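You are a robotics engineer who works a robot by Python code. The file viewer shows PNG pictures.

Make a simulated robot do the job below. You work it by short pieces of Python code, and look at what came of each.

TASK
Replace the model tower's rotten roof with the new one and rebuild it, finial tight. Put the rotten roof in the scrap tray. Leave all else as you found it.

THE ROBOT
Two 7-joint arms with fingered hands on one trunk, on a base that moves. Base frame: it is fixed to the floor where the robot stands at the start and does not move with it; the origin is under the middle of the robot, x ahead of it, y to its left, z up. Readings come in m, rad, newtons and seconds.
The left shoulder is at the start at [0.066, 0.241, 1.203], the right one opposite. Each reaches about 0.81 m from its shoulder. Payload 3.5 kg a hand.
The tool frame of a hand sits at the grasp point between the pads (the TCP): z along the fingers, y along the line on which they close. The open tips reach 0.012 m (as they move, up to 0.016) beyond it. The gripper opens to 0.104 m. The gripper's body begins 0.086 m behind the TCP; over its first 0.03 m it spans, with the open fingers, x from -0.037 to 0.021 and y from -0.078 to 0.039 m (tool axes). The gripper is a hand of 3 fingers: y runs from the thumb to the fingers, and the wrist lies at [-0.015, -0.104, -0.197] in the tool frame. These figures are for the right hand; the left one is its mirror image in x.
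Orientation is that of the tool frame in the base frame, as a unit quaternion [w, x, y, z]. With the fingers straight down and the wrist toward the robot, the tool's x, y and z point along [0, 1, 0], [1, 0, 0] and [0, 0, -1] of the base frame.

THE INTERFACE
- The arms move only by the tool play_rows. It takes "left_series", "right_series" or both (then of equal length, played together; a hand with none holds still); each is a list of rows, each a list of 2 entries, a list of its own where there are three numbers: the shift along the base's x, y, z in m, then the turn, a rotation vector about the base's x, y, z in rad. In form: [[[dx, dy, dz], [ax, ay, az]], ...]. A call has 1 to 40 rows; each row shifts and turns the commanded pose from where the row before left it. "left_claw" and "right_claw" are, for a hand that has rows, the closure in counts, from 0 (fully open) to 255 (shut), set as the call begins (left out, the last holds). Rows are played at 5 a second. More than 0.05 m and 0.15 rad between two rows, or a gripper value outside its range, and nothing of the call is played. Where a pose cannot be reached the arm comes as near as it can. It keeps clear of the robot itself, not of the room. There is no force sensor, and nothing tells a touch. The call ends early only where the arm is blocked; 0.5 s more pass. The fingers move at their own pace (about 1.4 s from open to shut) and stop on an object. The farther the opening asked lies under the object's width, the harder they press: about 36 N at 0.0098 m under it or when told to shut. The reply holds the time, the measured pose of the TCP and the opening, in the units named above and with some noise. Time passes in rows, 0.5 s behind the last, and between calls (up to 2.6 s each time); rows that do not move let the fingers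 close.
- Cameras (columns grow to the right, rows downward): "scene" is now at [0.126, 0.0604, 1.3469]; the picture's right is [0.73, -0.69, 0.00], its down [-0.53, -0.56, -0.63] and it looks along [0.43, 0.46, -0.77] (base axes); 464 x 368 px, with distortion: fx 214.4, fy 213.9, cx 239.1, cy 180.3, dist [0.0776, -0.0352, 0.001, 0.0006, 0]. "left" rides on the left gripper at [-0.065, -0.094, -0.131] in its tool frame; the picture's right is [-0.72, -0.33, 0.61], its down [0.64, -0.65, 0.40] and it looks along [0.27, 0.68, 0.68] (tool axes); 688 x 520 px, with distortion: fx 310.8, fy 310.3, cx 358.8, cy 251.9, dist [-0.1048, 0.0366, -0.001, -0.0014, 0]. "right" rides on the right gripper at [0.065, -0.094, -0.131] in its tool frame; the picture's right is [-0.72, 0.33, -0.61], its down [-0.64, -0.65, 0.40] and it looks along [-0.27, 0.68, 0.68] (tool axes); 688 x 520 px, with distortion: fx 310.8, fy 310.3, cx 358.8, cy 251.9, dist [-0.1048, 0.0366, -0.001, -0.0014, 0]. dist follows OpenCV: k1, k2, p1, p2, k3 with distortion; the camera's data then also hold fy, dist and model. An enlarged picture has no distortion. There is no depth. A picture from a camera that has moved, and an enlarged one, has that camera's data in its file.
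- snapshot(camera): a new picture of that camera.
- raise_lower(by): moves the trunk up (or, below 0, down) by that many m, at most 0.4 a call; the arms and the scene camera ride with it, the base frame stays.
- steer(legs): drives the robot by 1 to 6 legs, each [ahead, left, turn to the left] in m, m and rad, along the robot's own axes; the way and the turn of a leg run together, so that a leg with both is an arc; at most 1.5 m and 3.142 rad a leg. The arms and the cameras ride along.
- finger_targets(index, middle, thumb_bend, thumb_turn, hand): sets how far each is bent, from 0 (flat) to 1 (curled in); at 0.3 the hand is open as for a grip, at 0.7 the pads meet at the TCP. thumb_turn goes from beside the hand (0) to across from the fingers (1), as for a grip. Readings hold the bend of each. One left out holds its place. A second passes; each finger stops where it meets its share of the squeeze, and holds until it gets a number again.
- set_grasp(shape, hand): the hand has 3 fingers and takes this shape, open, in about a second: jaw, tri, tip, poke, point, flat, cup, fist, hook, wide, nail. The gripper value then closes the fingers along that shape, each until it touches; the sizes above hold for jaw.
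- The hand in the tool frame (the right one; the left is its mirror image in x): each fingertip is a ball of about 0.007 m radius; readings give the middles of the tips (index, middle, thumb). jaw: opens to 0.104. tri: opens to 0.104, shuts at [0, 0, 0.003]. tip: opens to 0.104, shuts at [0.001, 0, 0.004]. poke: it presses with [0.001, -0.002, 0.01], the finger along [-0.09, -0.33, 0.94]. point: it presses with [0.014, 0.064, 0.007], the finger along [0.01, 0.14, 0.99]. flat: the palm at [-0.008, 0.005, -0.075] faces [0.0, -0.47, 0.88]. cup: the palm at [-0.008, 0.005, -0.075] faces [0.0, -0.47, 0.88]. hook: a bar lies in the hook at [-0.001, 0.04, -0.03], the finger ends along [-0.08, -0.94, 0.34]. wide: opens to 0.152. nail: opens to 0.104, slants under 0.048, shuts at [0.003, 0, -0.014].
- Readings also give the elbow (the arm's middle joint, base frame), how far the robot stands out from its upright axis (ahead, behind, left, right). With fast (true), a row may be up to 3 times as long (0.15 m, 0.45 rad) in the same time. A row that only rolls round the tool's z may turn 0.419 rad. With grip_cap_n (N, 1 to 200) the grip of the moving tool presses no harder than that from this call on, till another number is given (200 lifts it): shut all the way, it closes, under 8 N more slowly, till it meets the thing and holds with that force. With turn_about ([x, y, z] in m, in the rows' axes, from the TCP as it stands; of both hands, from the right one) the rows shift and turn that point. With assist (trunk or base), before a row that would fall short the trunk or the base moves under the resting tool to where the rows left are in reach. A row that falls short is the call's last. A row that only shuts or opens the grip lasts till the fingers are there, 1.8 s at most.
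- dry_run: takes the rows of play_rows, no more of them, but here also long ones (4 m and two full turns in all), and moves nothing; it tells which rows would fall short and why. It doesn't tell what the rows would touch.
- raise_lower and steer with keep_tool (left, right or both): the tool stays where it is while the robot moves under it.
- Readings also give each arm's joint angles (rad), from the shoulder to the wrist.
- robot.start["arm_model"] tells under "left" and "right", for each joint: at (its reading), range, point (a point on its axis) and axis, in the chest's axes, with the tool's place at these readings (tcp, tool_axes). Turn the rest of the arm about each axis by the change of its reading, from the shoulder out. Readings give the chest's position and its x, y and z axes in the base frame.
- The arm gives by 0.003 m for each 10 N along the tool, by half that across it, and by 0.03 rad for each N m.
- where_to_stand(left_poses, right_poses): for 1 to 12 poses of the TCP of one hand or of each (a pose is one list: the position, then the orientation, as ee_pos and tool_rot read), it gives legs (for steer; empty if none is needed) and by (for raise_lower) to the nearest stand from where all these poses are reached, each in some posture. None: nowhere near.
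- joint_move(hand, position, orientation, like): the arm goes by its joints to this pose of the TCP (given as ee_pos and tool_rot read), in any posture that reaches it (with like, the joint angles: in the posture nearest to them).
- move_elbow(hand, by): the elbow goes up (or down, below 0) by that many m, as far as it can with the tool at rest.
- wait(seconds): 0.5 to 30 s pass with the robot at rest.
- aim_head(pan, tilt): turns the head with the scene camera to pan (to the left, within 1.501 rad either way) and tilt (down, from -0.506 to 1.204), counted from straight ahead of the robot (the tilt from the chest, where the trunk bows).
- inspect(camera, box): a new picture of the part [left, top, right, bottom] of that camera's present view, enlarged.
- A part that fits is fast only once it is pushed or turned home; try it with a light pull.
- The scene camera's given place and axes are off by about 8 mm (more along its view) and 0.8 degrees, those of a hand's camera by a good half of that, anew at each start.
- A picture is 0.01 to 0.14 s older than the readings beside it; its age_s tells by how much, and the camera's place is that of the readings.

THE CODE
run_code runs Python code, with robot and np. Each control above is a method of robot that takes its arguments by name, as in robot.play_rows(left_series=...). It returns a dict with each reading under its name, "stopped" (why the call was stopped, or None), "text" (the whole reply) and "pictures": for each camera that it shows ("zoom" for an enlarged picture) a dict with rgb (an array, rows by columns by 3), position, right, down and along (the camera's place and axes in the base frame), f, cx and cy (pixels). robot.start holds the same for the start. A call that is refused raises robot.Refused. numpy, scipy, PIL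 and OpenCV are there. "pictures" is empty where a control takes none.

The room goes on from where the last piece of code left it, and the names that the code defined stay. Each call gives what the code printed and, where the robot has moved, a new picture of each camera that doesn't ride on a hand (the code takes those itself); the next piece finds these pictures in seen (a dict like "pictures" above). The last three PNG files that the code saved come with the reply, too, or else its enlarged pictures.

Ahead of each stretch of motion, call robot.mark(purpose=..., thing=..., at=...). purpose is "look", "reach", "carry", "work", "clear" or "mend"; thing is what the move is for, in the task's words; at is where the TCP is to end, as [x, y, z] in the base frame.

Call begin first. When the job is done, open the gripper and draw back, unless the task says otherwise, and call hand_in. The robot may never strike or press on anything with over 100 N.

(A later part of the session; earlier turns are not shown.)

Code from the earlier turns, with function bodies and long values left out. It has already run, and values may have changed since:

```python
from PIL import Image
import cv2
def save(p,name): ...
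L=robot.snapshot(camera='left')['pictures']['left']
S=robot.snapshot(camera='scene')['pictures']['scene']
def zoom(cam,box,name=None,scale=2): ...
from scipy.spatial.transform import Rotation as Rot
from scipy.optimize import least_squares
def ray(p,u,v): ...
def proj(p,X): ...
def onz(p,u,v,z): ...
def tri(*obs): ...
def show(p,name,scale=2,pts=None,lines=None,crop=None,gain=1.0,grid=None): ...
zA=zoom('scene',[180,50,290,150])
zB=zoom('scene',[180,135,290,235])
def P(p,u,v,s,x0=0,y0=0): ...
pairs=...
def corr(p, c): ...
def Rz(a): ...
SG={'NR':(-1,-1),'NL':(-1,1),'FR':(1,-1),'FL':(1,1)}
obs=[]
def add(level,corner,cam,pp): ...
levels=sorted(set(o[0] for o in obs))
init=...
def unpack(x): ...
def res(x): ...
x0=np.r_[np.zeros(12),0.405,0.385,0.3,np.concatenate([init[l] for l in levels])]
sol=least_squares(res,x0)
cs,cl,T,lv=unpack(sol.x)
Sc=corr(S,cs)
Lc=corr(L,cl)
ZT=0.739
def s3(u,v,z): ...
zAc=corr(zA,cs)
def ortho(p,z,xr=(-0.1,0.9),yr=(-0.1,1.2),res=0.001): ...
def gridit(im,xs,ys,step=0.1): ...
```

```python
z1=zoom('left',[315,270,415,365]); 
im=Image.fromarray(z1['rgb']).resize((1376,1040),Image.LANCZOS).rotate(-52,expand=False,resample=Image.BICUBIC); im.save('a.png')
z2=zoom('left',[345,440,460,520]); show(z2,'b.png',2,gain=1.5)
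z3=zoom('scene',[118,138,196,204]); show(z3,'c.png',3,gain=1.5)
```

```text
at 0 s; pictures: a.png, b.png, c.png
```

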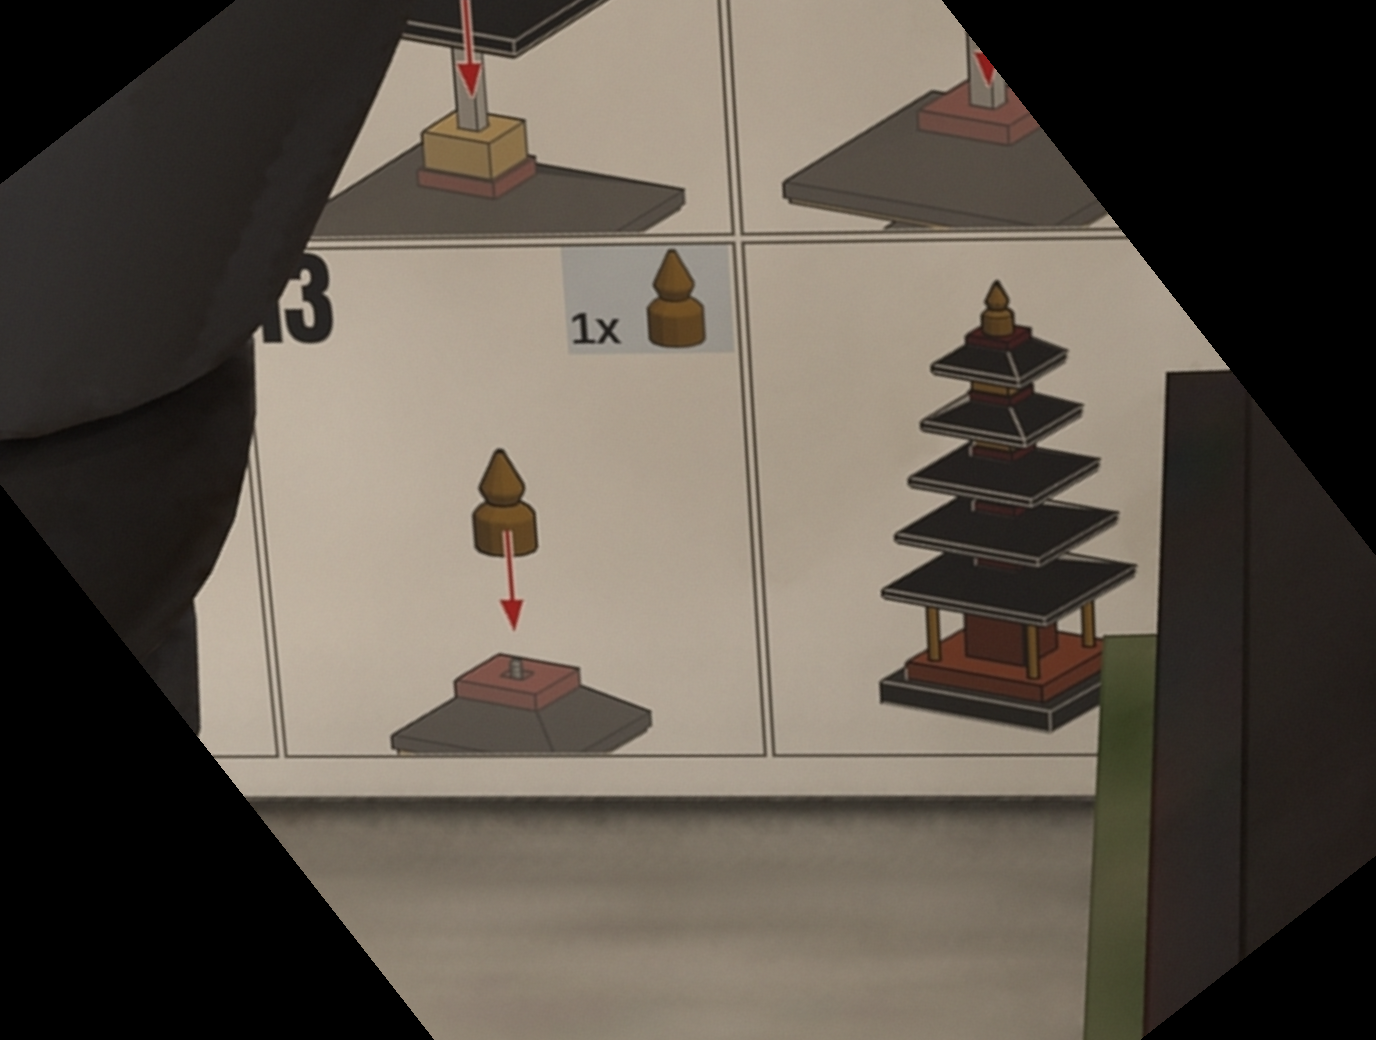

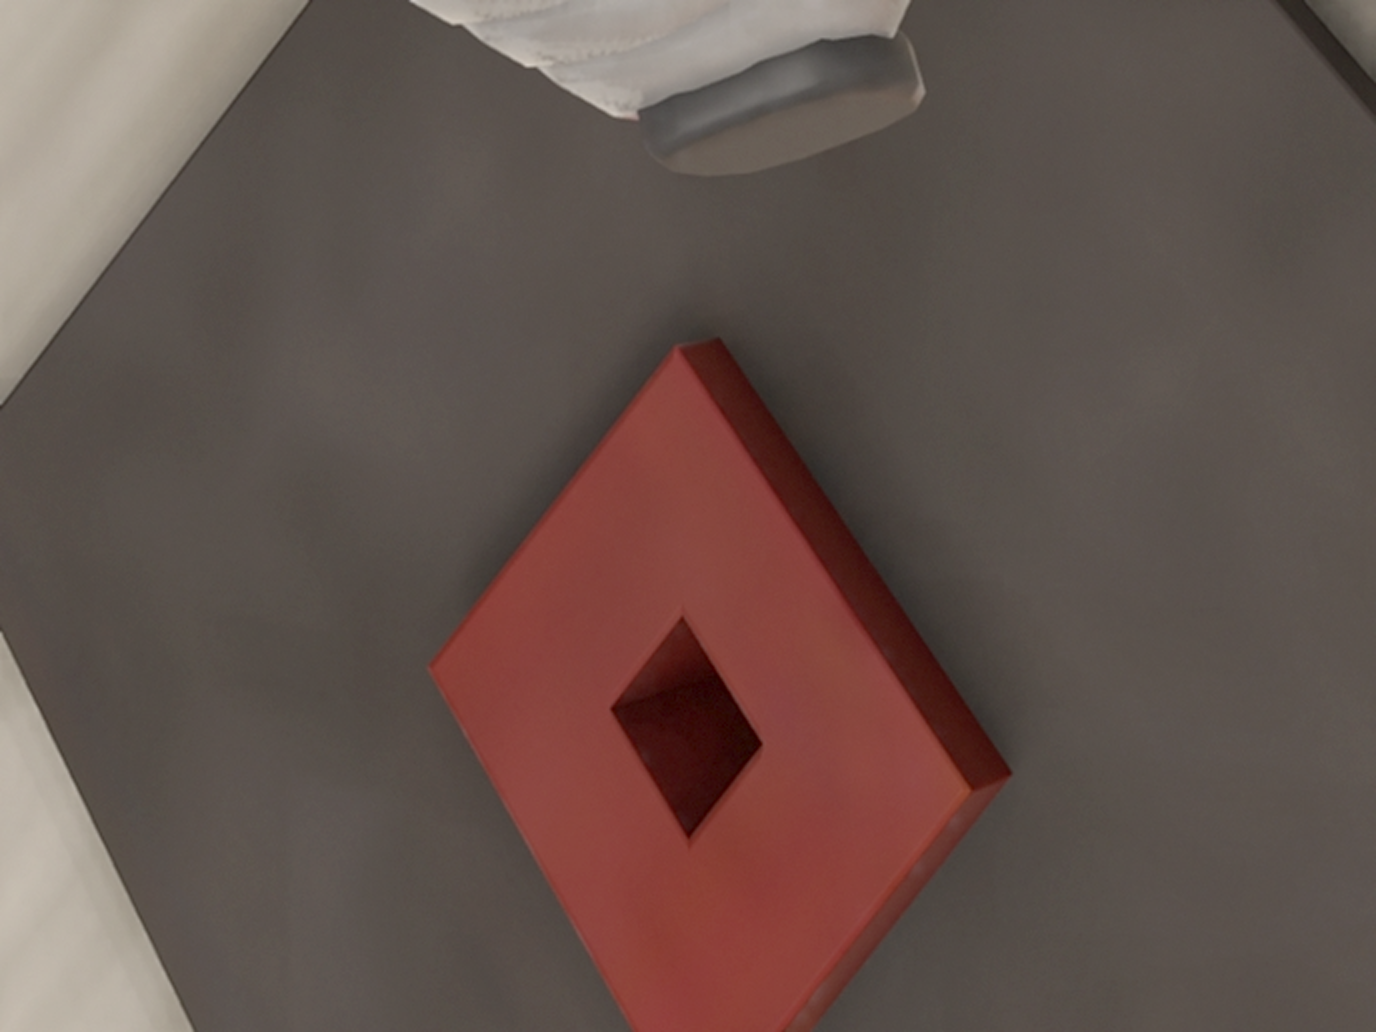

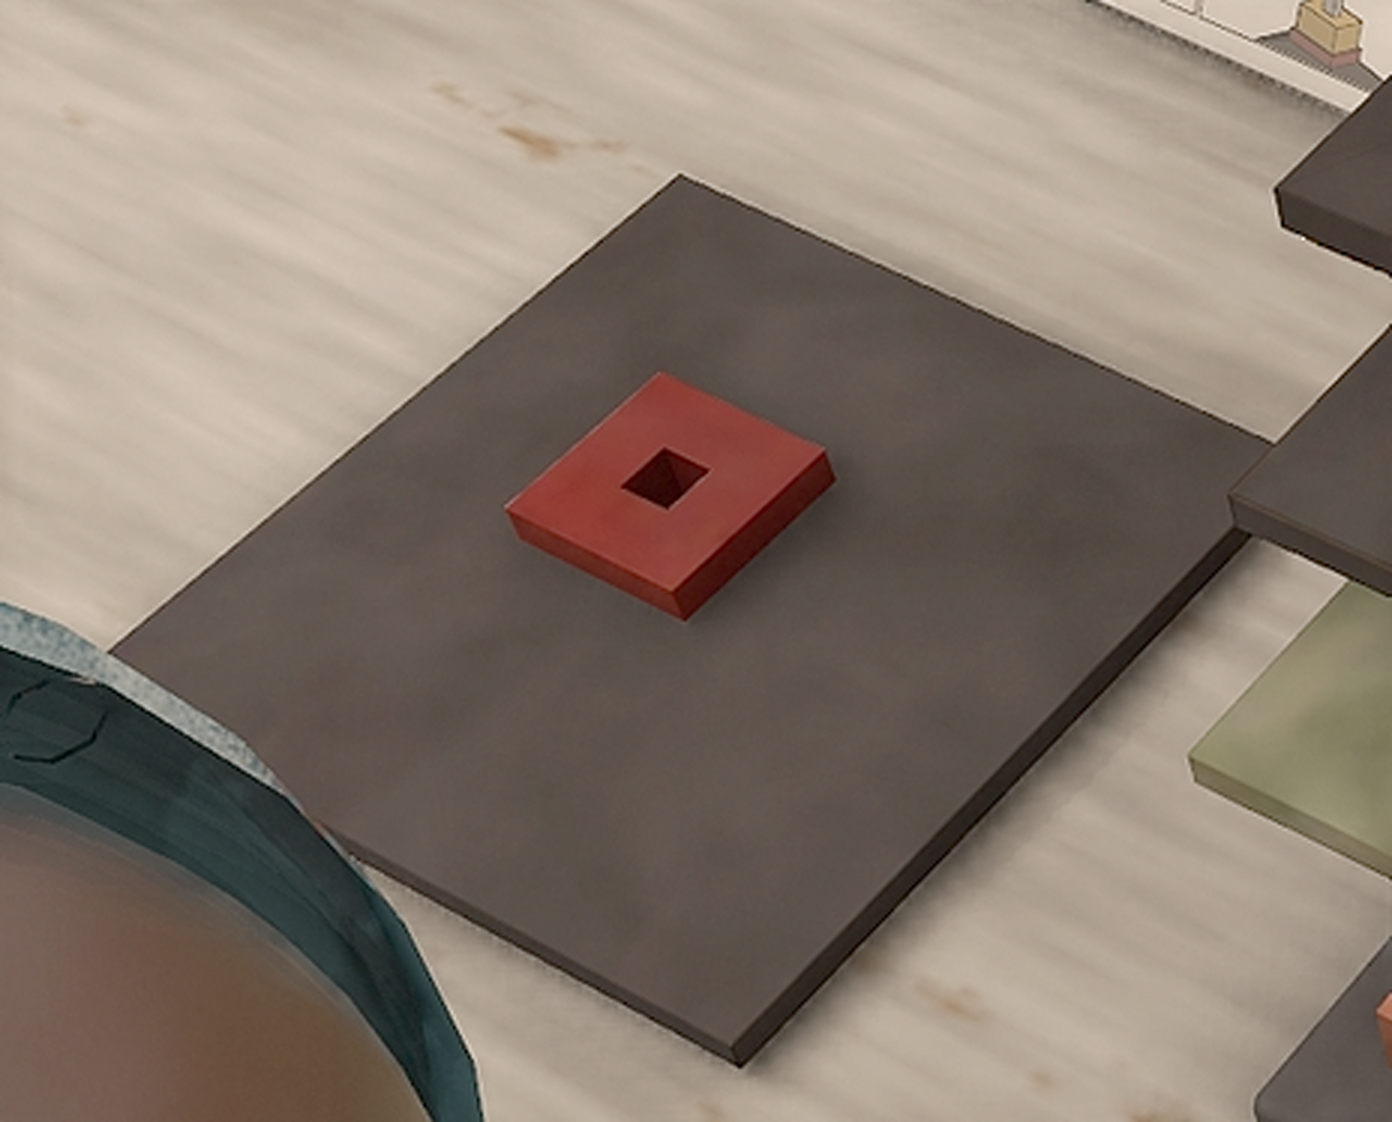

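```python
AM=robot.start['arm_model']
def fk_chest(h,q,full=False):
    m=AM[h]; R=np.eye(3); t=np.zeros(3); pts=[];axs=[]
    for i in range(7):
        a=np.array(m['axis'][i]); a=a/np.linalg.norm(a); p=np.array(m['point'][i])
        pts.append(R@p+t); axs.append(R@a)
        Ri=Rot.from_rotvec(a*(q[i]-m['at'][i])).as_matrix()
        t=R@(p-Ri@p)+t; R=R@Ri
    Rt=Rot.from_matrix(np.array(m['tool_axes']).T).as_matrix()
    pos=R@np.array(m['tcp'])+t
    if full: return pos,R@Rt,np.array(pts),np.array(axs)
    return pos,R@Rt
def ik(h,pos,Rm,chest,q0,it=150,qpref=None):
    cp,cR=chest; pos=cR.T@(pos-cp); Rm=cR.T@Rm
    lim=np.array(AM[h]['range']); mid=lim.mean(1); half=(lim[:,1]-lim[:,0])/2
    q=np.array(q0,float)
    for k in range(it):
        p,R,pts,axs=fk_chest(h,q,True)
        e=np.r_[pos-p,0.3*Rot.from_matrix(Rm@R.T).as_rotvec()]
        J=np.r_[np.cross(axs,p-pts).T,0.3*axs.T]
        Ji=J.T@np.linalg.inv(J@J.T+1e-4*np.eye(6))
        g=-0.15*((q-mid)/half)**5 if qpref is None else 0.1*(qpref-q)
        dq=Ji@e+((np.eye(7)-Ji@J)@g if k<it-10 else 0)
        dq*=min(1,0.3/max(np.abs(dq).max(),1e-9)); q=np.clip(q+dq,lim[:,0],lim[:,1])
    p,R,pts,axs=fk_chest(h,q,True)
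    err=np.linalg.norm(np.r_[pos-p,0.3*Rot.from_matrix(Rm@R.T).as_rotvec()])
    return q,err,np.minimum(q-lim[:,0],lim[:,1]-q).min(),cp+cR@pts[3]
YAW=T[2]; RT=Rz(YAW); T0=np.array([T[0],T[1],0])
def W(u,v,z): return T0+RT@np.array([u,v,z])
def UV(X): return RT.T@(np.array(X)-T0)
DOWN=np.array([[0,1,0],[1,0,0],[0,0,-1.]]).T
def tool(h,tilt,yaw=0,pitch=0):
    # tilt: about tool y, wrist outward
    s=-1 if h=='left' else 1
    return Rz(YAW+np.radians(yaw))@Rot.from_rotvec([s*np.radians(tilt),0,0]).as_matrix()@Rot.from_rotvec([0,-np.radians(pitch),0]).as_matrix()@DOWN
print(RT.T@tool('left',35)@np.array([0.015,-0.104,-0.197]),RT.T@tool('right',35)@np.array([-0.015,-0.104,-0.197]))
cR0=np.array(robot.start['chest axes']).T
def chest_at(u,v,dz=0,hd=0): return (W(u,v,0)+Rz(YAW+hd)@np.array([0.0454,0,1.2056+dz]),Rz(YAW+hd)@cR0)
qL0=robot.start['left_joint angles']; qR0=robot.start['right_joint angles']
for (u0,v0,dz) in [(-0.5,0.1,0),(-0.5,0.1,0.1),(-0.55,0.15,0.0)]:
    ch=chest_at(u0,v0,dz); print('stand',u0,v0,dz)
    for h,pt,tl,yw in [('left',(0,0,1.19),35,0),('left',(0,0,0.89),35,0),('left',(-0.04,0.29,0.77),35,0),('left',(-0.1,0.6,0.77),35,0),('left',(-0.1,0.8,0.77),35,0),('left',(0.2,0.69,0.79),35,0),
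                    ('right',(0,0,1.19),35,0),('right',(0,0,0.9),35,0),('right',(-0.12,-0.2,0.76),35,0),('right',(0.1,-0.2,0.76),35,0),('right',(0.28,-0.2,0.77),35,0),('right',(0,0,1.14),0,0),('right',(0,0,1.14),0,60),('right',(0,0,1.14),0,120),('right',(0,0,1.14),0,-45)]:
        q,e,m,el=ik(h,W(*pt),tool(h,tl,yw),ch,qL0 if h=='left' else qR0)
        print(h,pt,tl,yw,np.round(q,2),round(e,4),round(m,2),np.round(UV(el),2))
```

```text
[-0.104   0.1253  0.1528] [-0.104  -0.1253  0.1528]
stand -0.5 0.1 0
left (0, 0, 1.19) 35 0 [-0.95  2.57  1.47  1.82  1.31 -0.98  1.92] 0.1471 0.0 [-0.2   0.48  1.33]
left (0, 0, 0.89) 35 0 [ 0.85  0.19 -1.09  1.7   0.3  -1.11  1.44] 0.0 0.59 [-0.23  0.37  0.99]
left (-0.04, 0.29, 0.77) 35 0 [ 0.11  0.57 -0.28  1.78  0.87 -0.78  0.42] 0.0 0.73 [-0.41  0.5   0.94]
left (-0.1, 0.6, 0.77) 35 0 [ 0.09  0.75  0.39  1.07  1.58 -1.24 -0.63] 0.0 0.77 [-0.42  0.55  0.99]
left (-0.1, 0.8, 0.77) 35 0 [ 0.83  1.02 -0.14  0.03  1.75 -1.58 -1.15] 0.1329 0.0 [-0.31  0.6   1.1 ]
left (0.2, 0.69, 0.79) 35 0 [ 1.24  0.63 -0.2   0.03  1.34 -1.26 -0.88] 0.203 0.0 [-0.2   0.51  1.12]
right (0, 0, 1.19) 35 0 [ 1.77  0.87 -1.16  2.01  1.39 -1.22  1.41] 0.0 0.5 [-0.22 -0.35  1.23]
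right (0, 0, 0.9) 35 0 [ 0.81  0.81 -0.98  2.    0.68 -0.88  1.28] 0.0 0.52 [-0.28 -0.34  1.04]
right (-0.12, -0.2, 0.76) 35 0 [ 0.38  1.32 -1.12  1.81  0.44  0.01  1.4 ] 0.0 0.7 [-0.4  -0.43  1.11]
right (0.1, -0.2, 0.76) 35 0 [ 0.71  0.56 -0.46  0.86  1.49 -0.78 -0.26] 0.0 0.83 [-0.27 -0.29  1.  ]
right (0.28, -0.2, 0.77) 35 0 [ 1.08  0.29 -0.72  0.33  1.69 -0.78 -0.44] 0.1538 0.3 [-0.18 -0.21  1.05]
right (0, 0, 1.14) 0 0 [ 2.11  0.58 -1.6   1.93  1.33 -1.49  1.37] 0.0 0.52 [-0.19 -0.28  1.31]
right (0, 0, 1.14) 0 60 [ 1.77  0.69 -1.23  1.73  1.68 -1.3   0.03] 0.0 0.71 [-0.19 -0.31  1.23]
right (0, 0, 1.14) 0 120 [ 1.8   0.41 -1.26  1.13  2.15 -1.74 -1.2 ] 0.0 0.27 [-0.15 -0.23  1.24]
right (0, 0, 1.14) 0 -45 [ 2.33  0.27 -1.89  1.7   1.6  -1.71  2.07] 0.0 0.3 [-0.19 -0.19  1.37]
stand -0.5 0.1 0.1
left (0, 0, 1.19) 35 0 [-1.15  2.57  1.41  1.92  0.98 -0.98  2.08] 0.149 0.0 [-0.18  0.48  1.38]
left (0, 0, 0.89) 35 0 [ 0.68  0.13 -1.06  1.45  0.17 -0.84  1.35] 0.0 0.53 [-0.27  0.35  1.05]
left (-0.04, 0.29, 0.77) 35 0 [ 0.15  0.43 -0.32  1.38  1.07 -0.57  0.01] 0.0 0.83 [-0.4   0.46  1.03]
left (-0.1, 0.6, 0.77) 35 0 [ 0.61  0.69  0.4   0.11  1.38 -1.21 -1.27] 0.0052 0.08 [-0.31  0.54  1.12]
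left (-0.1, 0.8, 0.77) 35 0 [ 0.66  0.92 -0.05  0.03  1.83 -1.51 -1.23] 0.184 0.0 [-0.32  0.58  1.16]
left (0.2, 0.69, 0.79) 35 0 [ 1.09  0.56 -0.15  0.03  1.44 -1.19 -0.98] 0.2528 0.0 [-0.21  0.5   1.18]
right (0, 0, 1.19) 35 0 [ 1.41  0.89 -1.08  2.13  1.12 -1.14  1.42] 0.0 0.39 [-0.23 -0.36  1.26]
right (0, 0, 0.9) 35 0 [ 0.66  0.72 -1.03  1.76  0.55 -0.64  1.22] 0.0 0.76 [-0.3  -0.32  1.1 ]
right (-0.12, -0.2, 0.76) 35 0 [ 0.33  1.03 -1.13  1.4   0.2   0.17  1.51] 0.0 1.11 [-0.39 -0.39  1.13]
right (0.1, -0.2, 0.76) 35 0 [ 1.02  0.46 -1.89  0.33  0.22  0.61  2.04] 0.027 0.3 [-0.22 -0.25  1.12]
right (0.28, -0.2, 0.77) 35 0 [ 1.05  0.13 -0.52  0.03  1.76 -0.75 -0.82] 0.2238 0.0 [-0.18 -0.16  1.14]
right (0, 0, 1.14) 0 0 [ 1.86  0.6  -1.63  2.03  1.06 -1.46  1.48] 0.0 0.48 [-0.17 -0.29  1.34]
right (0, 0, 1.14) 0 60 [ 1.52  0.73 -1.22  1.83  1.48 -1.18  0.02] 0.0 0.68 [-0.19 -0.32  1.27]
right (0, 0, 1.14) 0 120 [ 1.6   0.46 -1.27  1.25  2.03 -1.6  -1.26] 0.0 0.4 [-0.15 -0.25  1.28]
right (0, 0, 1.14) 0 -45 [ 2.1   0.28 -1.92  1.8   1.39 -1.67  2.24] 0.0 0.34 [-0.16 -0.2   1.41]
stand -0.55 0.15 0.0
left (0, 0, 1.19) 35 0 [-1.02  2.57  1.48  1.62  1.3  -0.97  1.85] 0.2456 0.0 [-0.24  0.53  1.31]
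left (0, 0, 0.89) 35 0 [ 1.05  0.02 -1.21  1.34  0.39 -0.95  1.48] 0.0 0.43 [-0.24  0.37  1.03]
left (-0.04, 0.29, 0.77) 35 0 [ 0.34  0.49 -0.48  1.62  0.76 -0.75  0.56] 0.0 0.89 [-0.4   0.52  0.94]
left (-0.1, 0.6, 0.77) 35 0 [ 0.19  0.7   0.25  1.14  1.5  -1.14 -0.49] 0.0 0.87 [-0.44  0.59  0.98]
left (-0.1, 0.8, 0.77) 35 0 [ 0.9   0.93 -0.09  0.03  1.62 -1.47 -1.12] 0.1028 0.0 [-0.34  0.63  1.09]
left (0.2, 0.69, 0.79) 35 0 [ 1.16  0.56 -0.42  0.18  1.61 -0.97 -0.73] 0.171 0.15 [-0.25  0.54  1.09]
right (0, 0, 1.19) 35 0 [ 1.69  0.89 -1.09  1.8   1.45 -1.21  1.13] 0.0 0.72 [-0.27 -0.31  1.22]
right (0, 0, 0.9) 35 0 [ 0.9   0.85 -1.    1.78  0.94 -0.75  1.04] 0.0 0.73 [-0.32 -0.3   1.06]
right (-0.12, -0.2, 0.76) 35 0 [ 0.92  1.28 -1.65  1.55  0.16  0.21  1.82] 0.0 0.91 [-0.41 -0.37  1.12]
right (0.1, -0.2, 0.76) 35 0 [ 0.96  0.47 -0.49  0.4   1.65 -0.87 -0.58] 0.0366 0.37 [-0.26 -0.22  1.04]
right (0.28, -0.2, 0.77) 35 0 [ 1.18  0.24 -0.7   0.08  1.79 -0.87 -0.64] 0.2196 0.05 [-0.22 -0.14  1.08]
right (0, 0, 1.14) 0 0 [ 2.02  0.66 -1.54  1.78  1.28 -1.46  1.13] 0.0 0.55 [-0.24 -0.25  1.28]
right (0, 0, 1.14) 0 60 [ 1.75  0.69 -1.19  1.49  1.72 -1.35 -0.23] 0.0 0.65 [-0.24 -0.26  1.23]
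right (0, 0, 1.14) 0 120 [ 1.85  0.3  -1.3   0.68  2.1  -1.91 -1.5 ] 0.0 0.1 [-0.19 -0.15  1.26]
right (0, 0, 1.14) 0 -45 [ 2.24  0.37 -1.87  1.58  1.46 -1.7   1.88] 0.0 0.31 [-0.23 -0.18  1.35]
at 0 s; pictures: none, as the robot has not moved
```

```python
qN=np.array([0.9,0.7,-1.0,1.8,0.7,-0.9,1.2])
def yawrange(h,ch,z=1.142):
    out=[]
    q0,e,m,el=ik(h,W(0,0,z),tool(h,0,30 if h=='right' else -30),ch,np.array([1.7,0.7,-1.2,1.8,1.4,-1.3,0.6]))
    for d in (-1,1):
        q=q0; last=None
        for yw in range(30,300*d+30,15*d):
            q,e,m,el=ik(h,W(0,0,z),tool(h,0,yw if h=='right' else -yw),ch,q,it=40)
            if e>0.001 or m<0.08: break
            last=yw
        out.append(last)
    return out
for (u0,v0,dz) in [(-0.5,0.1,0),(-0.5,0.2,0),(-0.5,0.2,0.1),(-0.47,0.2,0.0),(-0.47,0.15,0.15)]:
    ch=chest_at(u0,v0,dz); print('stand',u0,v0,dz,'yaw range',yawrange('right',ch))
    for h,pt,tl,yw in [('left',(0,0,1.19),40,0),('left',(0,0,0.89),40,0),('left',(-0.04,0.29,0.77),40,0),('left',(-0.1,0.49,0.77),40,0),('left',(0.065,0.475,0.77),40,0),('left',(-0.13,0.645,0.77),40,0),('left',(0,0.635,0.77),40,0),
                    ('right',(0,0,1.19),35,0),('right',(0,0,0.9),35,0),('right',(-0.12,-0.2,0.76),35,0),('right',(0.0,-0.2,0.76),35,0)]:
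        q,e,m,el=ik(h,W(*pt),tool(h,tl,yw),ch,qN,it=80)
        print('  ',h,pt,tl,yw,np.round(q,2),round(e,4),round(m,2),np.round(UV(el),2))
```

```text
stand -0.5 0.1 0 yaw range [-90, 135]
   left (0, 0, 1.19) 40 0 [ 1.75  0.28 -1.2   1.79  1.05 -1.29  1.76] 0.0 0.68 [-0.14  0.4   1.23]
   left (0, 0, 0.89) 40 0 [ 0.81  0.22 -1.08  1.71  0.31 -1.01  1.46] 0.0 0.62 [-0.23  0.38  0.98]
   left (-0.04, 0.29, 0.77) 40 0 [ 0.53  0.98 -1.06  1.73  0.85 -0.26  1.  ] 0.0 0.79 [-0.35  0.58  1.03]
   left (-0.1, 0.49, 0.77) 40 0 [ 0.78  1.36 -1.55  1.46  0.2   0.44  1.79] 0.0 1.02 [-0.38  0.63  1.13]
   left (0.065, 0.475, 0.77) 40 0 [ 0.67  0.65 -0.29  0.74  1.68 -0.97 -0.5 ] 0.0 0.7 [-0.28  0.52  1.01]
   left (-0.13, 0.645, 0.77) 40 0 [ 0.22  0.88  0.25  0.67  1.81 -1.35 -0.87] 0.0 0.63 [-0.39  0.58  1.02]
   left (0, 0.635, 0.77) 40 0 [ 0.9   0.79 -0.32  0.14  1.86 -1.3  -0.97] 0.0411 0.1 [-0.26  0.55  1.06]
   right (0, 0, 1.19) 35 0 [ 1.7   0.85 -1.08  2.01  1.36 -1.27  1.4 ] 0.0 0.5 [-0.22 -0.35  1.22]
   right (0, 0, 0.9) 35 0 [ 0.77  0.79 -0.94  2.    0.68 -0.9   1.25] 0.0 0.52 [-0.28 -0.34  1.03]
   right (-0.12, -0.2, 0.76) 35 0 [ 0.39  1.32 -1.14  1.81  0.74  0.01  1.11] 0.0 0.7 [-0.4  -0.43  1.11]
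   right (0.0, -0.2, 0.76) 35 0 [ 0.49  0.97 -0.81  1.42  1.69 -0.42  0.01] 0.0 1.09 [-0.35 -0.38  1.04]
stand -0.5 0.2 0 yaw range [-90, 120]
   left (0, 0, 1.19) 40 0 [ 1.83 -0.03 -1.29  1.49  1.   -1.23  1.81] 0.0 0.37 [-0.14  0.4   1.25]
   left (0, 0, 0.89) 40 0 [ 0.95 -0.06 -1.23  1.41  0.23 -0.97  1.62] 0.0 0.35 [-0.21  0.4   1.01]
   left (-0.04, 0.29, 0.77) 40 0 [ 0.46  0.71 -0.95  1.77  0.47 -0.51  1.22] 0.0 0.74 [-0.34  0.62  0.98]
   left (-0.1, 0.49, 0.77) 40 0 [ 0.75  1.3  -1.51  1.75  0.7   0.12  1.27] 0.0 0.76 [-0.37  0.72  1.12]
   left (0.065, 0.475, 0.77) 40 0 [ 0.6   0.71 -0.61  1.13  1.66 -0.66 -0.12] 0.0 1.1 [-0.3   0.62  1.  ]
   left (-0.13, 0.645, 0.77) 40 0 [ 0.61  1.4  -1.43  1.33  0.2   0.63  1.78] 0.0 1.13 [-0.39  0.73  1.14]
   left (0, 0.635, 0.77) 40 0 [ 0.46  0.76 -0.1   0.85  1.74 -1.07 -0.57] 0.0 0.82 [-0.34  0.65  1.  ]
   right (0, 0, 1.19) 35 0 [ 1.57  1.09 -0.91  1.97  1.54 -1.26  1.1 ] 0.0 0.54 [-0.27 -0.3   1.2 ]
   right (0, 0, 0.9) 35 0 [ 0.75  1.07 -0.91  1.95  1.   -0.67  1.02] 0.0 0.56 [-0.33 -0.29  1.08]
   right (-0.12, -0.2, 0.76) 35 0 [ 0.7   1.4  -1.51  1.53  0.26  0.36  1.66] 0.0 0.98 [-0.39 -0.33  1.14]
   right (0.0, -0.2, 0.76) 35 0 [ 0.36  0.83 -0.27  1.11  1.74 -0.84 -0.41] 0.0 1.07 [-0.36 -0.26  1.01]
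stand -0.5 0.2 0.1 yaw range [-105, 150]
   left (0, 0, 1.19) 40 0 [ 1.51 -0.02 -1.27  1.58  0.7  -1.24  1.81] 0.0 0.38 [-0.14  0.41  1.25]
   left (0, 0, 0.89) 40 0 [ 0.8  -0.12 -1.22  1.11  0.08 -0.68  1.6 ] 0.0 0.28 [-0.24  0.38  1.08]
   left (-0.04, 0.29, 0.77) 40 0 [ 0.47  0.56 -1.07  1.36  0.47 -0.21  1.15] 0.0 0.96 [-0.33  0.58  1.05]
   left (-0.1, 0.49, 0.77) 40 0 [ 0.59  1.03 -1.46  1.33  0.57  0.3   1.33] 0.0 1.1 [-0.35  0.68  1.14]
   left (0.065, 0.475, 0.77) 40 0 [ 0.79  0.32 -0.17  0.26  1.64 -0.82 -0.91] 0.0 0.22 [-0.24  0.53  1.09]
   left (-0.13, 0.645, 0.77) 40 0 [ 0.56  1.04 -1.48  0.79  0.28  0.84  1.67] 0.0 0.75 [-0.36  0.69  1.14]
   left (0, 0.635, 0.77) 40 0 [ 0.64  0.6  -0.23  0.33  1.89 -1.06 -0.99] 0.0368 0.3 [-0.29  0.61  1.1 ]
   right (0, 0, 1.19) 35 0 [ 1.2   1.14 -0.83  2.08  1.35 -1.07  1.08] 0.0 0.43 [-0.3  -0.31  1.25]
   right (0, 0, 0.9) 35 0 [ 0.64  0.95 -1.01  1.72  0.92 -0.45  0.92] 0.0 0.8 [-0.33 -0.27  1.14]
   right (-0.12, -0.2, 0.76) 35 0 [ 0.58  1.09 -1.49  1.08  0.37  0.53  1.51] 0.0 1.05 [-0.36 -0.29  1.16]
   right (0.0, -0.2, 0.76) 35 0 [ 0.72  0.52 -0.05  0.2   1.65 -0.97 -1.09] 0.002 0.16 [-0.26 -0.19  1.1 ]
stand -0.47 0.2 0.0 yaw range [-105, 135]
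   left (0, 0, 1.19) 40 0 [ 1.85 -0.02 -1.3   1.6   0.99 -1.28  1.92] 0.0 0.38 [-0.11  0.41  1.26]
   left (0, 0, 0.89) 40 0 [ 0.88 -0.04 -1.23  1.53  0.16 -1.05  1.64] 0.0 0.36 [-0.19  0.4   0.99]
   left (-0.04, 0.29, 0.77) 40 0 [ 0.37  0.74 -0.92  1.87  0.36 -0.53  1.29] 0.0 0.64 [-0.33  0.63  0.98]
   left (-0.1, 0.49, 0.77) 40 0 [ 0.4   1.34 -1.19  1.83  0.69  0.11  1.21] 0.0 0.69 [-0.37  0.73  1.11]
   left (0.065, 0.475, 0.77) 40 0 [ 0.51  0.81 -0.66  1.29  1.68 -0.57 -0.05] 0.0 1.18 [-0.3   0.65  1.01]
   left (-0.13, 0.645, 0.77) 40 0 [ 0.47  1.46 -1.36  1.4   0.3   0.64  1.65] 0.0 1.11 [-0.38  0.74  1.15]
   left (0, 0.635, 0.77) 40 0 [ 0.29  0.79 -0.03  1.02  1.77 -1.04 -0.53] 0.0 0.97 [-0.34  0.66  1.  ]
   right (0, 0, 1.19) 35 0 [ 1.55  1.16 -0.87  2.09  1.56 -1.26  1.16] 0.0 0.43 [-0.26 -0.31  1.2 ]
   right (0, 0, 0.9) 35 0 [ 0.67  1.15 -0.89  2.07  0.92 -0.65  1.11] 0.0 0.44 [-0.32 -0.31  1.09]
   right (-0.12, -0.2, 0.76) 35 0 [ 0.46  1.46 -1.32  1.6   0.38  0.37  1.51] 0.0 0.91 [-0.38 -0.34  1.15]
   right (0.0, -0.2, 0.76) 35 0 [ 0.21  0.88 -0.21  1.24  1.77 -0.8  -0.38] 0.0 1.1 [-0.36 -0.27  1.01]
stand -0.47 0.15 0.15 yaw range [-90, 165]
   left (0, 0, 1.19) 40 0 [ 1.26  0.12 -1.21  1.86  0.53 -1.34  1.78] 0.0 0.52 [-0.13  0.4   1.23]
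   left (0, 0, 0.89) 40 0 [ 0.6   0.01 -1.13  1.23 -0.02 -0.61  1.52] 0.0 0.41 [-0.26  0.37  1.09]
   left (-0.04, 0.29, 0.77) 40 0 [ 0.46  0.61 -1.19  1.18  0.49  0.05  1.17] 0.0 1.01 [-0.31  0.54  1.11]
   left (-0.1, 0.49, 0.77) 40 0 [ 0.49  0.92 -1.44  0.97  0.42  0.57  1.45] 0.0 0.93 [-0.33  0.61  1.16]
   left (0.065, 0.475, 0.77) 40 0 [ 0.85  0.38 -2.06  0.06  0.57  0.88  1.92] 0.0353 0.02 [-0.22  0.48  1.13]
   left (-0.13, 0.645, 0.77) 40 0 [ 0.52  0.75 -1.78  0.13  0.56  1.22  1.67] 0.0303 0.1 [-0.32  0.58  1.13]
   left (0, 0.635, 0.77) 40 0 [ 0.5   0.65 -0.26  0.41  2.06 -1.07 -1.05] 0.0915 0.37 [-0.29  0.57  1.14]
   right (0, 0, 1.19) 35 0 [ 1.06  1.07 -0.86  2.25  1.07 -1.06  1.31] 0.0 0.26 [-0.26 -0.34  1.27]
   right (0, 0, 0.9) 35 0 [ 0.5   0.81 -0.99  1.7   0.58 -0.45  1.12] 0.0 0.81 [-0.31 -0.29  1.15]
   right (-0.12, -0.2, 0.76) 35 0 [ 0.39  0.96 -1.34  1.05  0.43  0.47  1.32] 0.0 1.02 [-0.35 -0.32  1.16]
   right (0.0, -0.2, 0.76) 35 0 [ 0.72  0.55 -1.53  0.28  0.15  0.76  1.77] 0.0 0.25 [-0.25 -0.22  1.13]
at 0 s; pictures: none, as the robot has not moved
```

```python
def leg_to(target,heading,cur):
    x,y,h=cur; d=Rz(-h)[:2,:2]@(np.array(target[:2])-[x,y]); th=heading-h
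    if abs(th)<1e-6: V=np.eye(2)
    else: V=np.array([[np.sin(th),-(1-np.cos(th))],[1-np.cos(th),np.sin(th)]])/th
    a=np.linalg.solve(V,d); return [float(a[0]),float(a[1]),float(th)]
leg=leg_to(W(-0.495,0.15,0),YAW,(0,0,0)); print(leg)
robot.mark(purpose='reach',thing='model tower',at=[0.4992,0.0212,1.0738])
r=robot.steer(legs=[leg],keep_tool='right'); print(r['text'])
r=robot.aim_head(pan=-0.1,tilt=0.72)
print(UV(np.r_[r['robot x, y, heading'][:2],0]))
```

```text
[-0.06456202503665509, 0.39406693818871347, 0.30649387586281424]
time: 8.5
left_ee_pos: [0.0468, 0.9182, 1.051]
left_tool_rot: [0.0, 0.59, 0.808, 0.0]
left_grip_width: 0.1037
left_shape: jaw
left_bend: [0.3, 0.3, 0.3, 0.97]
left_fingertips: [[-0.0062, 0.0578, 0.0024], [0.0107, 0.0586, 0.004], [-0.0002, -0.0585, 0.002]]
left_joint angles: [-0.23, 0.949, 1.021, 2.306, 1.288, -1.731, 0.18]
left_elbow: [-0.2533, 0.8636, 1.0523]
right_ee_pos: [0.4992, 0.0227, 1.0721]
right_tool_rot: [-0.001, 0.705, 0.709, 0.001]
right_grip_width: 0.1036
right_shape: jaw
right_bend: [0.3, 0.3, 0.3, 0.97]
right_fingertips: [[0.0056, 0.0578, 0.0035], [-0.0117, 0.0592, 0.0035], [-0.0002, -0.0588, 0.0022]]
right_joint angles: [1.229, 1.499, -0.853, 1.719, 1.262, -1.257, 0.524]
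right_elbow: [0.1448, -0.1026, 1.1991]
trunk travel left (down, up): [-0.3, 0.454]
robot x, y, heading: [-0.1245, 0.378, 0.315]
stands out: [0.558, 0.24, 0.567, 0.599]
chest position: [-0.0818, 0.3924, 1.2065]
chest axes: [[0.9449, 0.3016, -0.1269], [-0.304, 0.9527, 0.0003], [0.121, 0.0384, 0.9919]]
head pan, tilt: [0.815, 0.885]
[-0.4961  0.1503  0.    ]
at 10 s; pictures: scene
```

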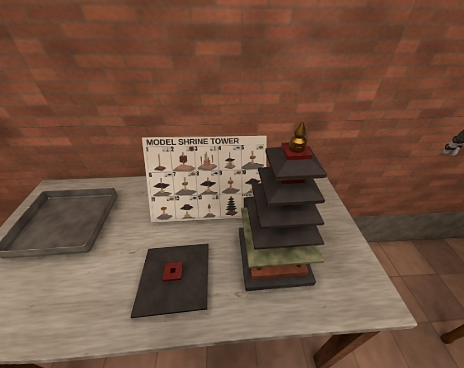

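```python
S2=seen['scene']
zc=zoom('scene',[138,130,272,226]); show(zc,'a.png',3)
zC=zoom('scene',[235,115,365,215]); show(zC,'b.png',3,gain=1.5)
zD=zoom('scene',[222,195,352,298]); show(zD,'c.png',3,gain=1.5)
```

```text
at 10 s; pictures: a.png, b.png, c.png
```

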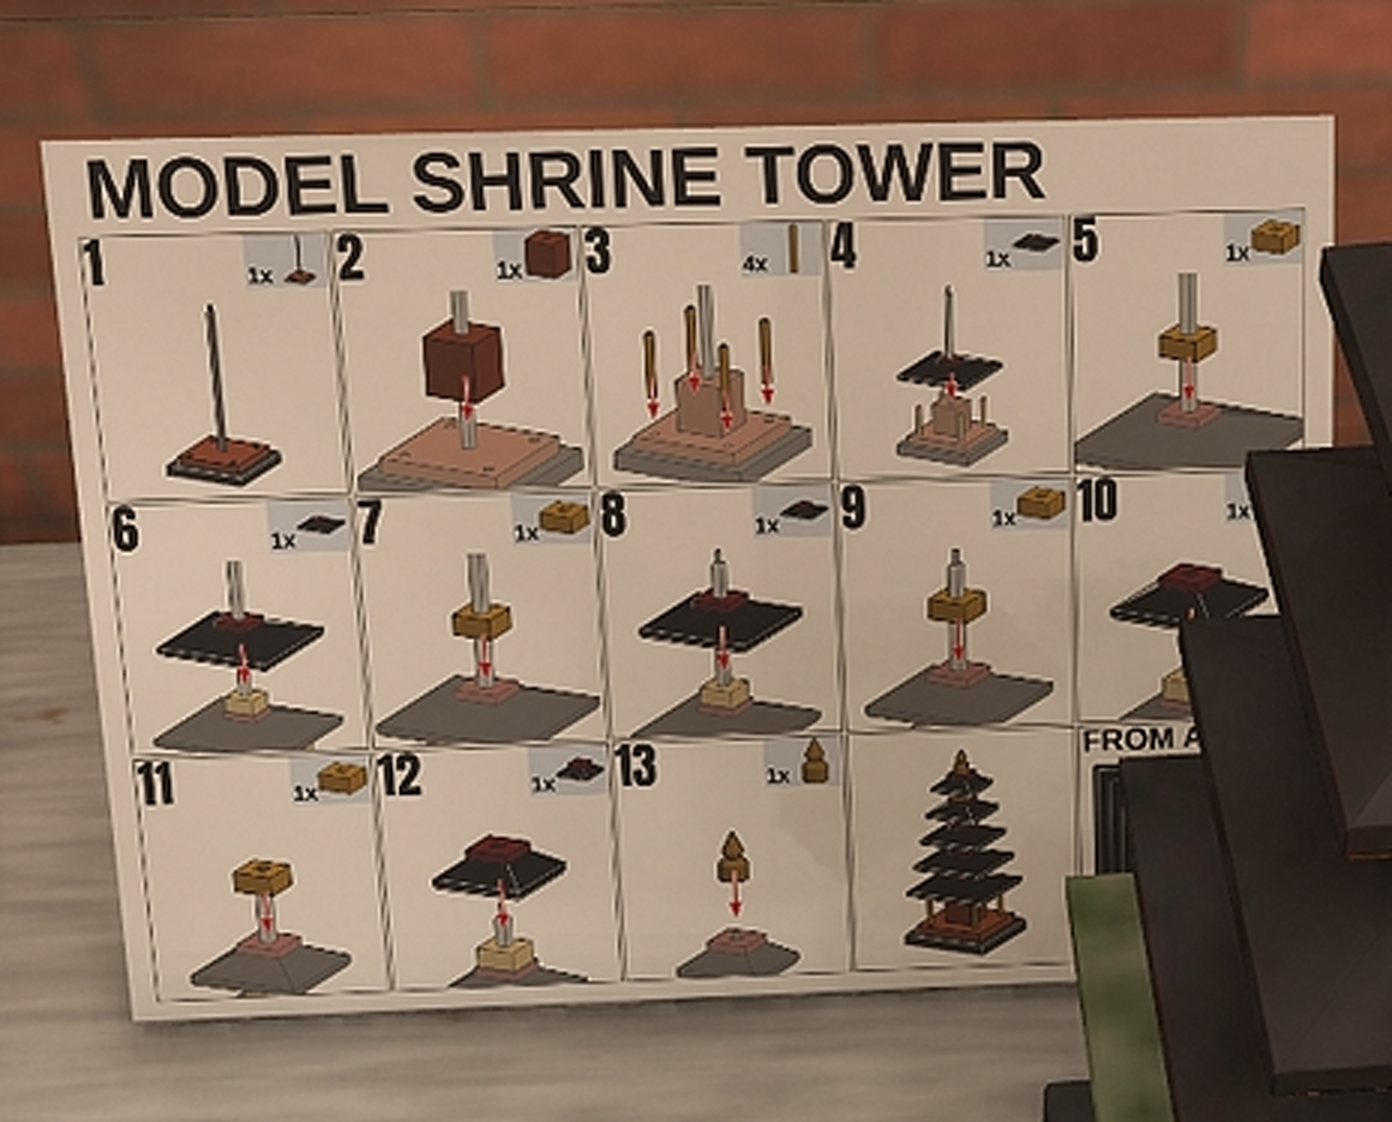

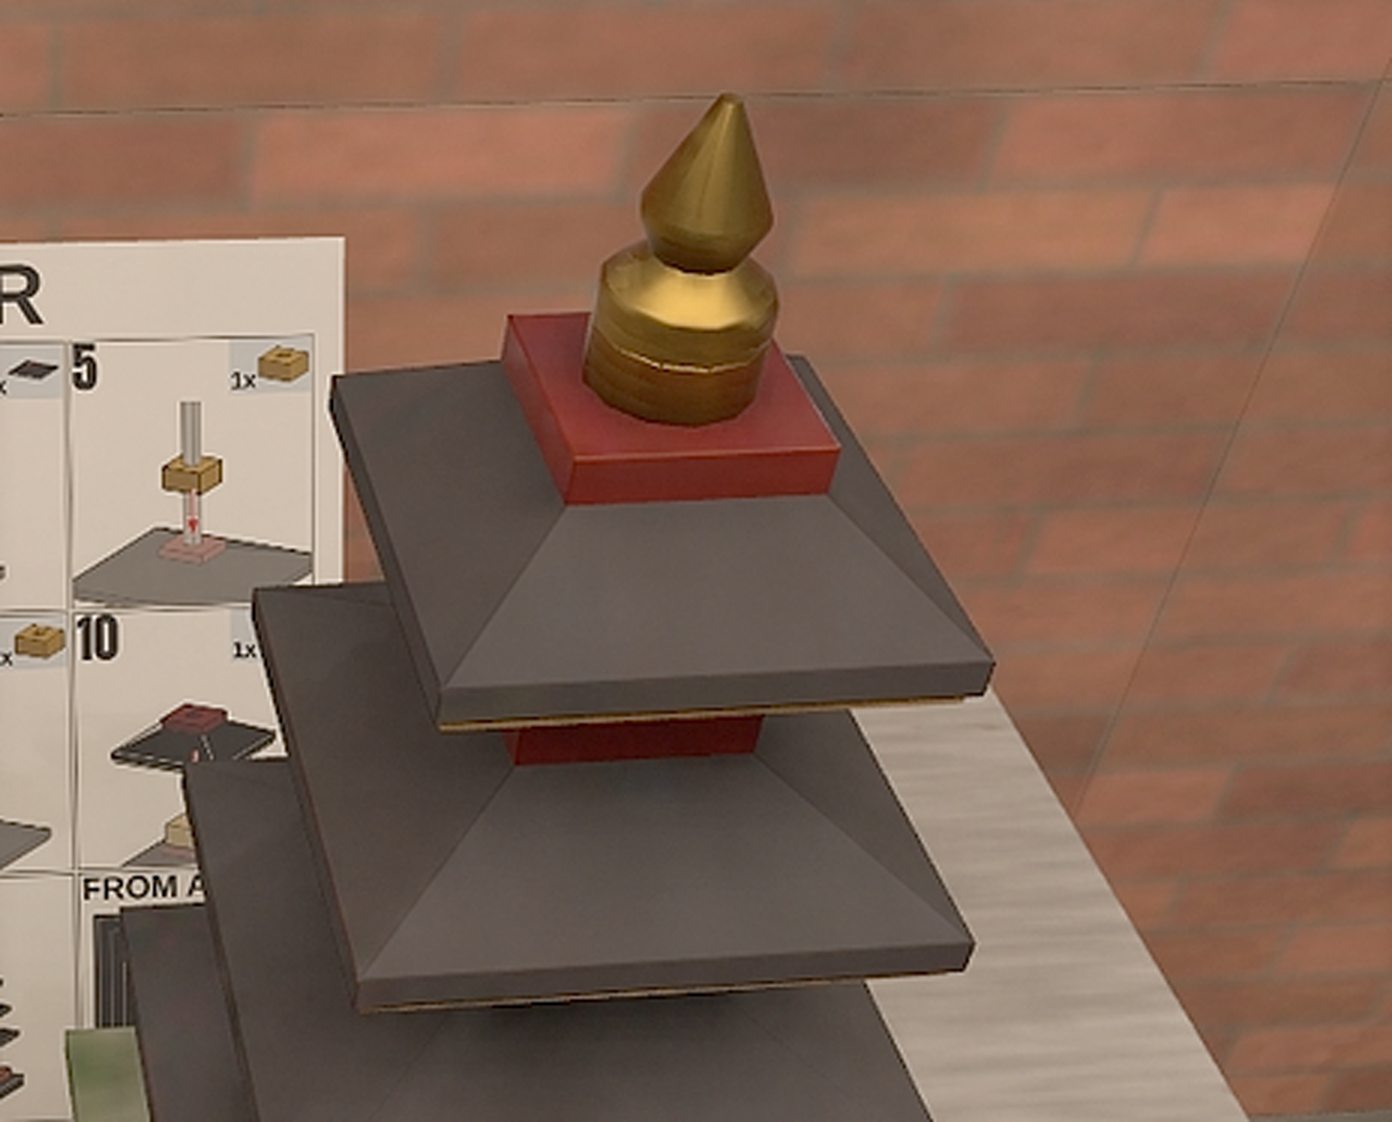

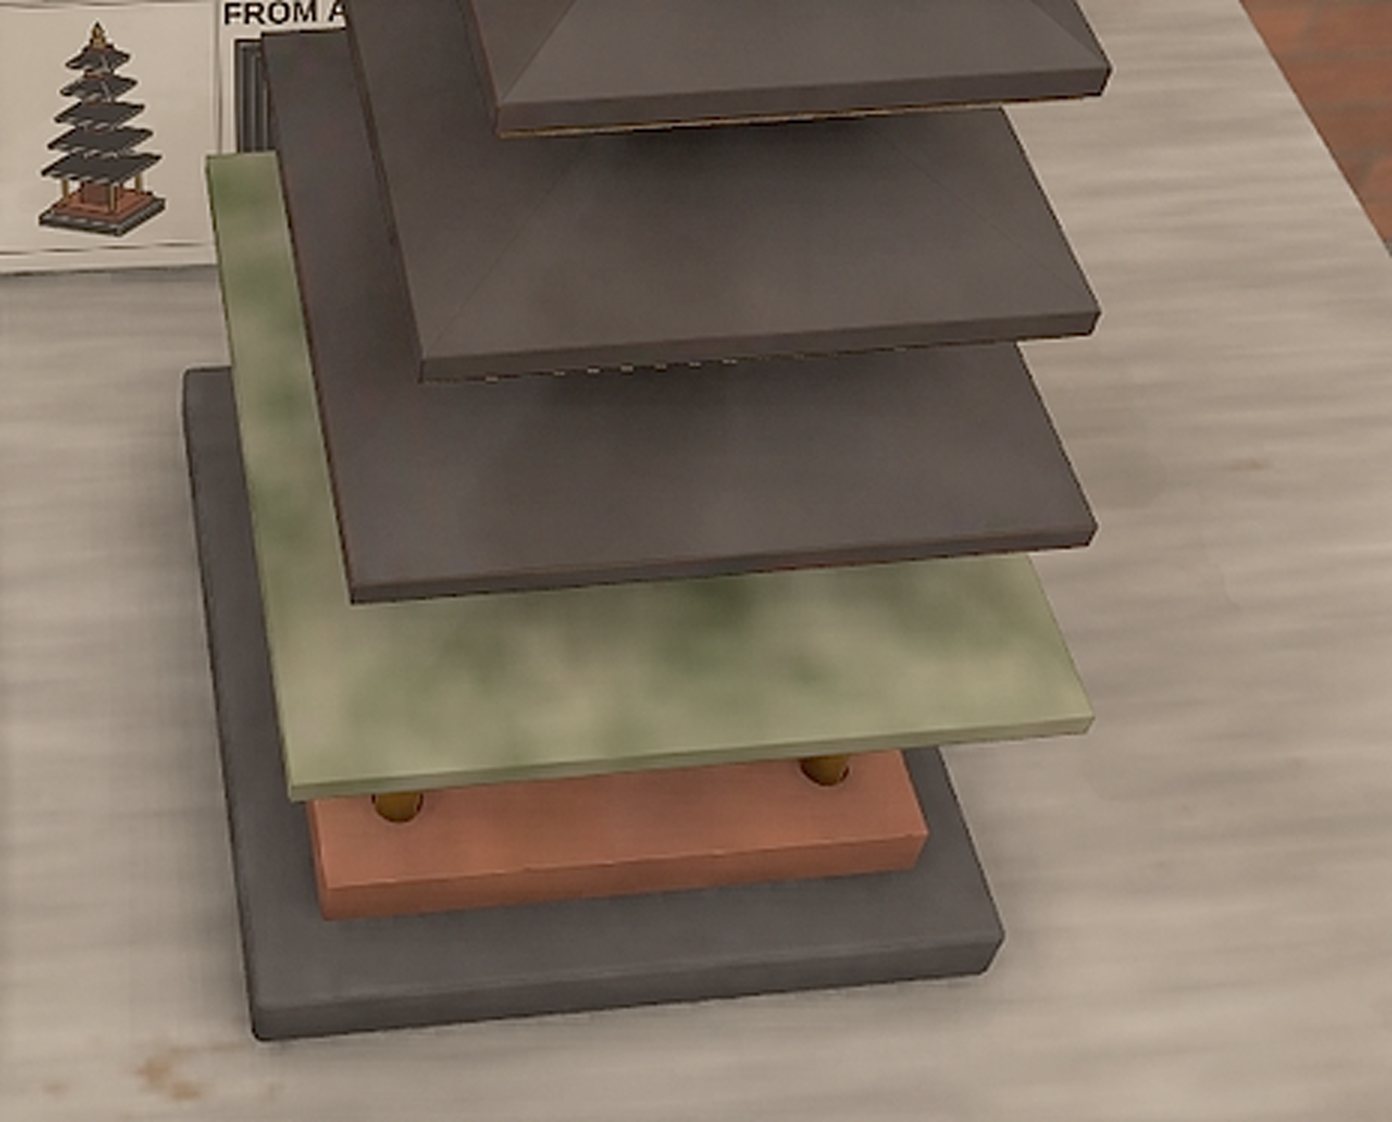

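```python
for l,c,u,v in [('col5top','NL',574,459),('col5top','NR',840,449),('col5top','FL',509,315),('col5bot','NL',566,505),('col5bot','NR',828,494),('col5bot','FL',501,358),
 ('R5top','NL',443,688),('R5top','NR',995,660),('R5top','FL',333,377),('R5top','FR',804,355),('R5bot','NL',438,723),('R5bot','NR',984,695),('col4bot','NL',515,765),('col4bot','NR',755,752),
 ('R4top','NL',360,977),('R4top','NR',975,941),('R4top','FL',254,589),('R3top','FL',185,761)]: add(l,c,'s',P(zC,u,v,3))
for l,c,u,v in [('R3top','NL',423,360),('R3top','NR',1101,311),('R2top','NL',353,586),('R2top','NR',1098,526),('R2top','FL',261,33),('R1top','NL',291,787),('R1top','NR',1095,716),('R1top','FL',206,155),
 ('plinthtop','NL',326,888),('plinthtop','NR',928,833),('plinthbot','NL',325,921),('plinthbot','NR',915,869)]: add(l,c,'s',P(zD,u,v,3))
sol=least_squares(res,sol.x); cs,cl,T,lv=unpack(sol.x)
print(cs,cl,T,np.degrees(T[2])); 
for l in levels: print(l,lv[l])
print(np.round(sol.fun,1), np.sqrt(np.mean(sol.fun**2)))
for i in range(3):
    r=robot.snapshot(camera='right'); p=r['pictures']['right']; print(p['position'],p['along'],r.get('right_ee_pos'),r.get('time'))
print(r.keys())
save(p,'a.png'); R2=p
L2=robot.snapshot(camera='left')['pictures']['left']; save(L2,'b.png')
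zE=zoom('scene',[120,232,230,322]); show(zE,'c.png',3,gain=1.5)
```

```text
[-0.0072  0.0084 -0.0108  0.0019  0.0099 -0.0114] [ 0.0009 -0.0022  0.0015 -0.0058 -0.0018 -0.0003] [0.3958 0.3839 0.3075] 17.616445950423724
R1top [0.0948 0.8538]
R2top [0.0826 0.9156]
R3top [0.0707 0.9777]
R4top [0.0597 1.0394]
R5bot [0.0499 1.0938]
R5top [0.0497 1.1015]
basebot [0.0993 0.7255]
col4bot [0.0239 1.0588]
col5bot [0.0239 1.1207]
col5top [0.0238 1.1301]
plinthbot [0.0798 0.7492]
plinthtop [0.0798 0.7684]
[-0.6  0.1 -0.   0.4 -0.1 -0.4 -1.   0.6 -0.4  0.2  0.4 -0.3  0.2 -0.4  0.8  0.   0.2 -0.2 -1.1 -0.5 -0.6  0.1  1.1  0.4  0.2  0.1 -0.  -0.4 -0.1 -0.6  1.5
  0.  -0.1 -0.5 -0.7  0.2  0.  -0.2  0.   0.7 -0.2 -0.  -0.2 -0.2 -0.  -0.4  0.8  0.4  0.1  0.2 -0.2 -0.2  0.6 -0.2 -0.4  1.3 -0.1  0.6  0.5  0.3  0.2  0.
 -0.7  0.7 -0.4  0.1  0.  -0.7 -0.5 -1.   0.5 -0.2 -0.1 -1.   0.3  0.1  0.7 -0.2  0.8 -1.   0.2  0.1  0.  -0.9  0.2  0.3 -0.3 -2.3  0.   0.1 -0.4  0.8 -0.4
  0.2 -0.9  0.5 -0.2 -0.5 -0.3  1.1 -0.7  0.6  0.   0.5  0.6 -0.2  0.1  0.3  0.5  0.1  0.1  0.9 -0.1 -0.2  0.7 -0.2 -1.2  0.   0.4  0.4 -0.1 -0.1 -0.2  0.5
 -0.  -0.1  0.1 -0.4 -0.3  0.2 -0.5  0.4  0.   0.  -0.  -0.4 -0.   0.5 -0.9  0.3  0.  -0.2 -0.1 -0.1 -0.4 -0.2 -0.4  1.2 -0.1  0.4  0.  -0.1 -0.3  0.5  0.4
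 -0.4 -0.  -0.3  0.7 -0.3 -0.2 -0.   0.2  0.4  0.8 -0.6  0.2 -0.1  0.3  0.7  0.9 -0.3  0.7 -0.1 -0.2 -0.  -0.3 -0.7 -1.4  1.7 -2.2  0.2  1.2 -1.4  0.3 -0.7
  0.5 -1.2 -0.4 -0.1 -0.1  0.4] 0.5699969019483708
[0.4052 0.0866 1.2029] [ 0.6835 -0.2637 -0.6808] None None
[0.4052 0.0866 1.2029] [ 0.6835 -0.2637 -0.6808] None None
[0.4052 0.0866 1.2029] [ 0.6835 -0.2637 -0.6808] None None
dict_keys(['stopped', 'text', 'taken', 'pictures'])
at 10 s; pictures: a.png, b.png, c.png
```

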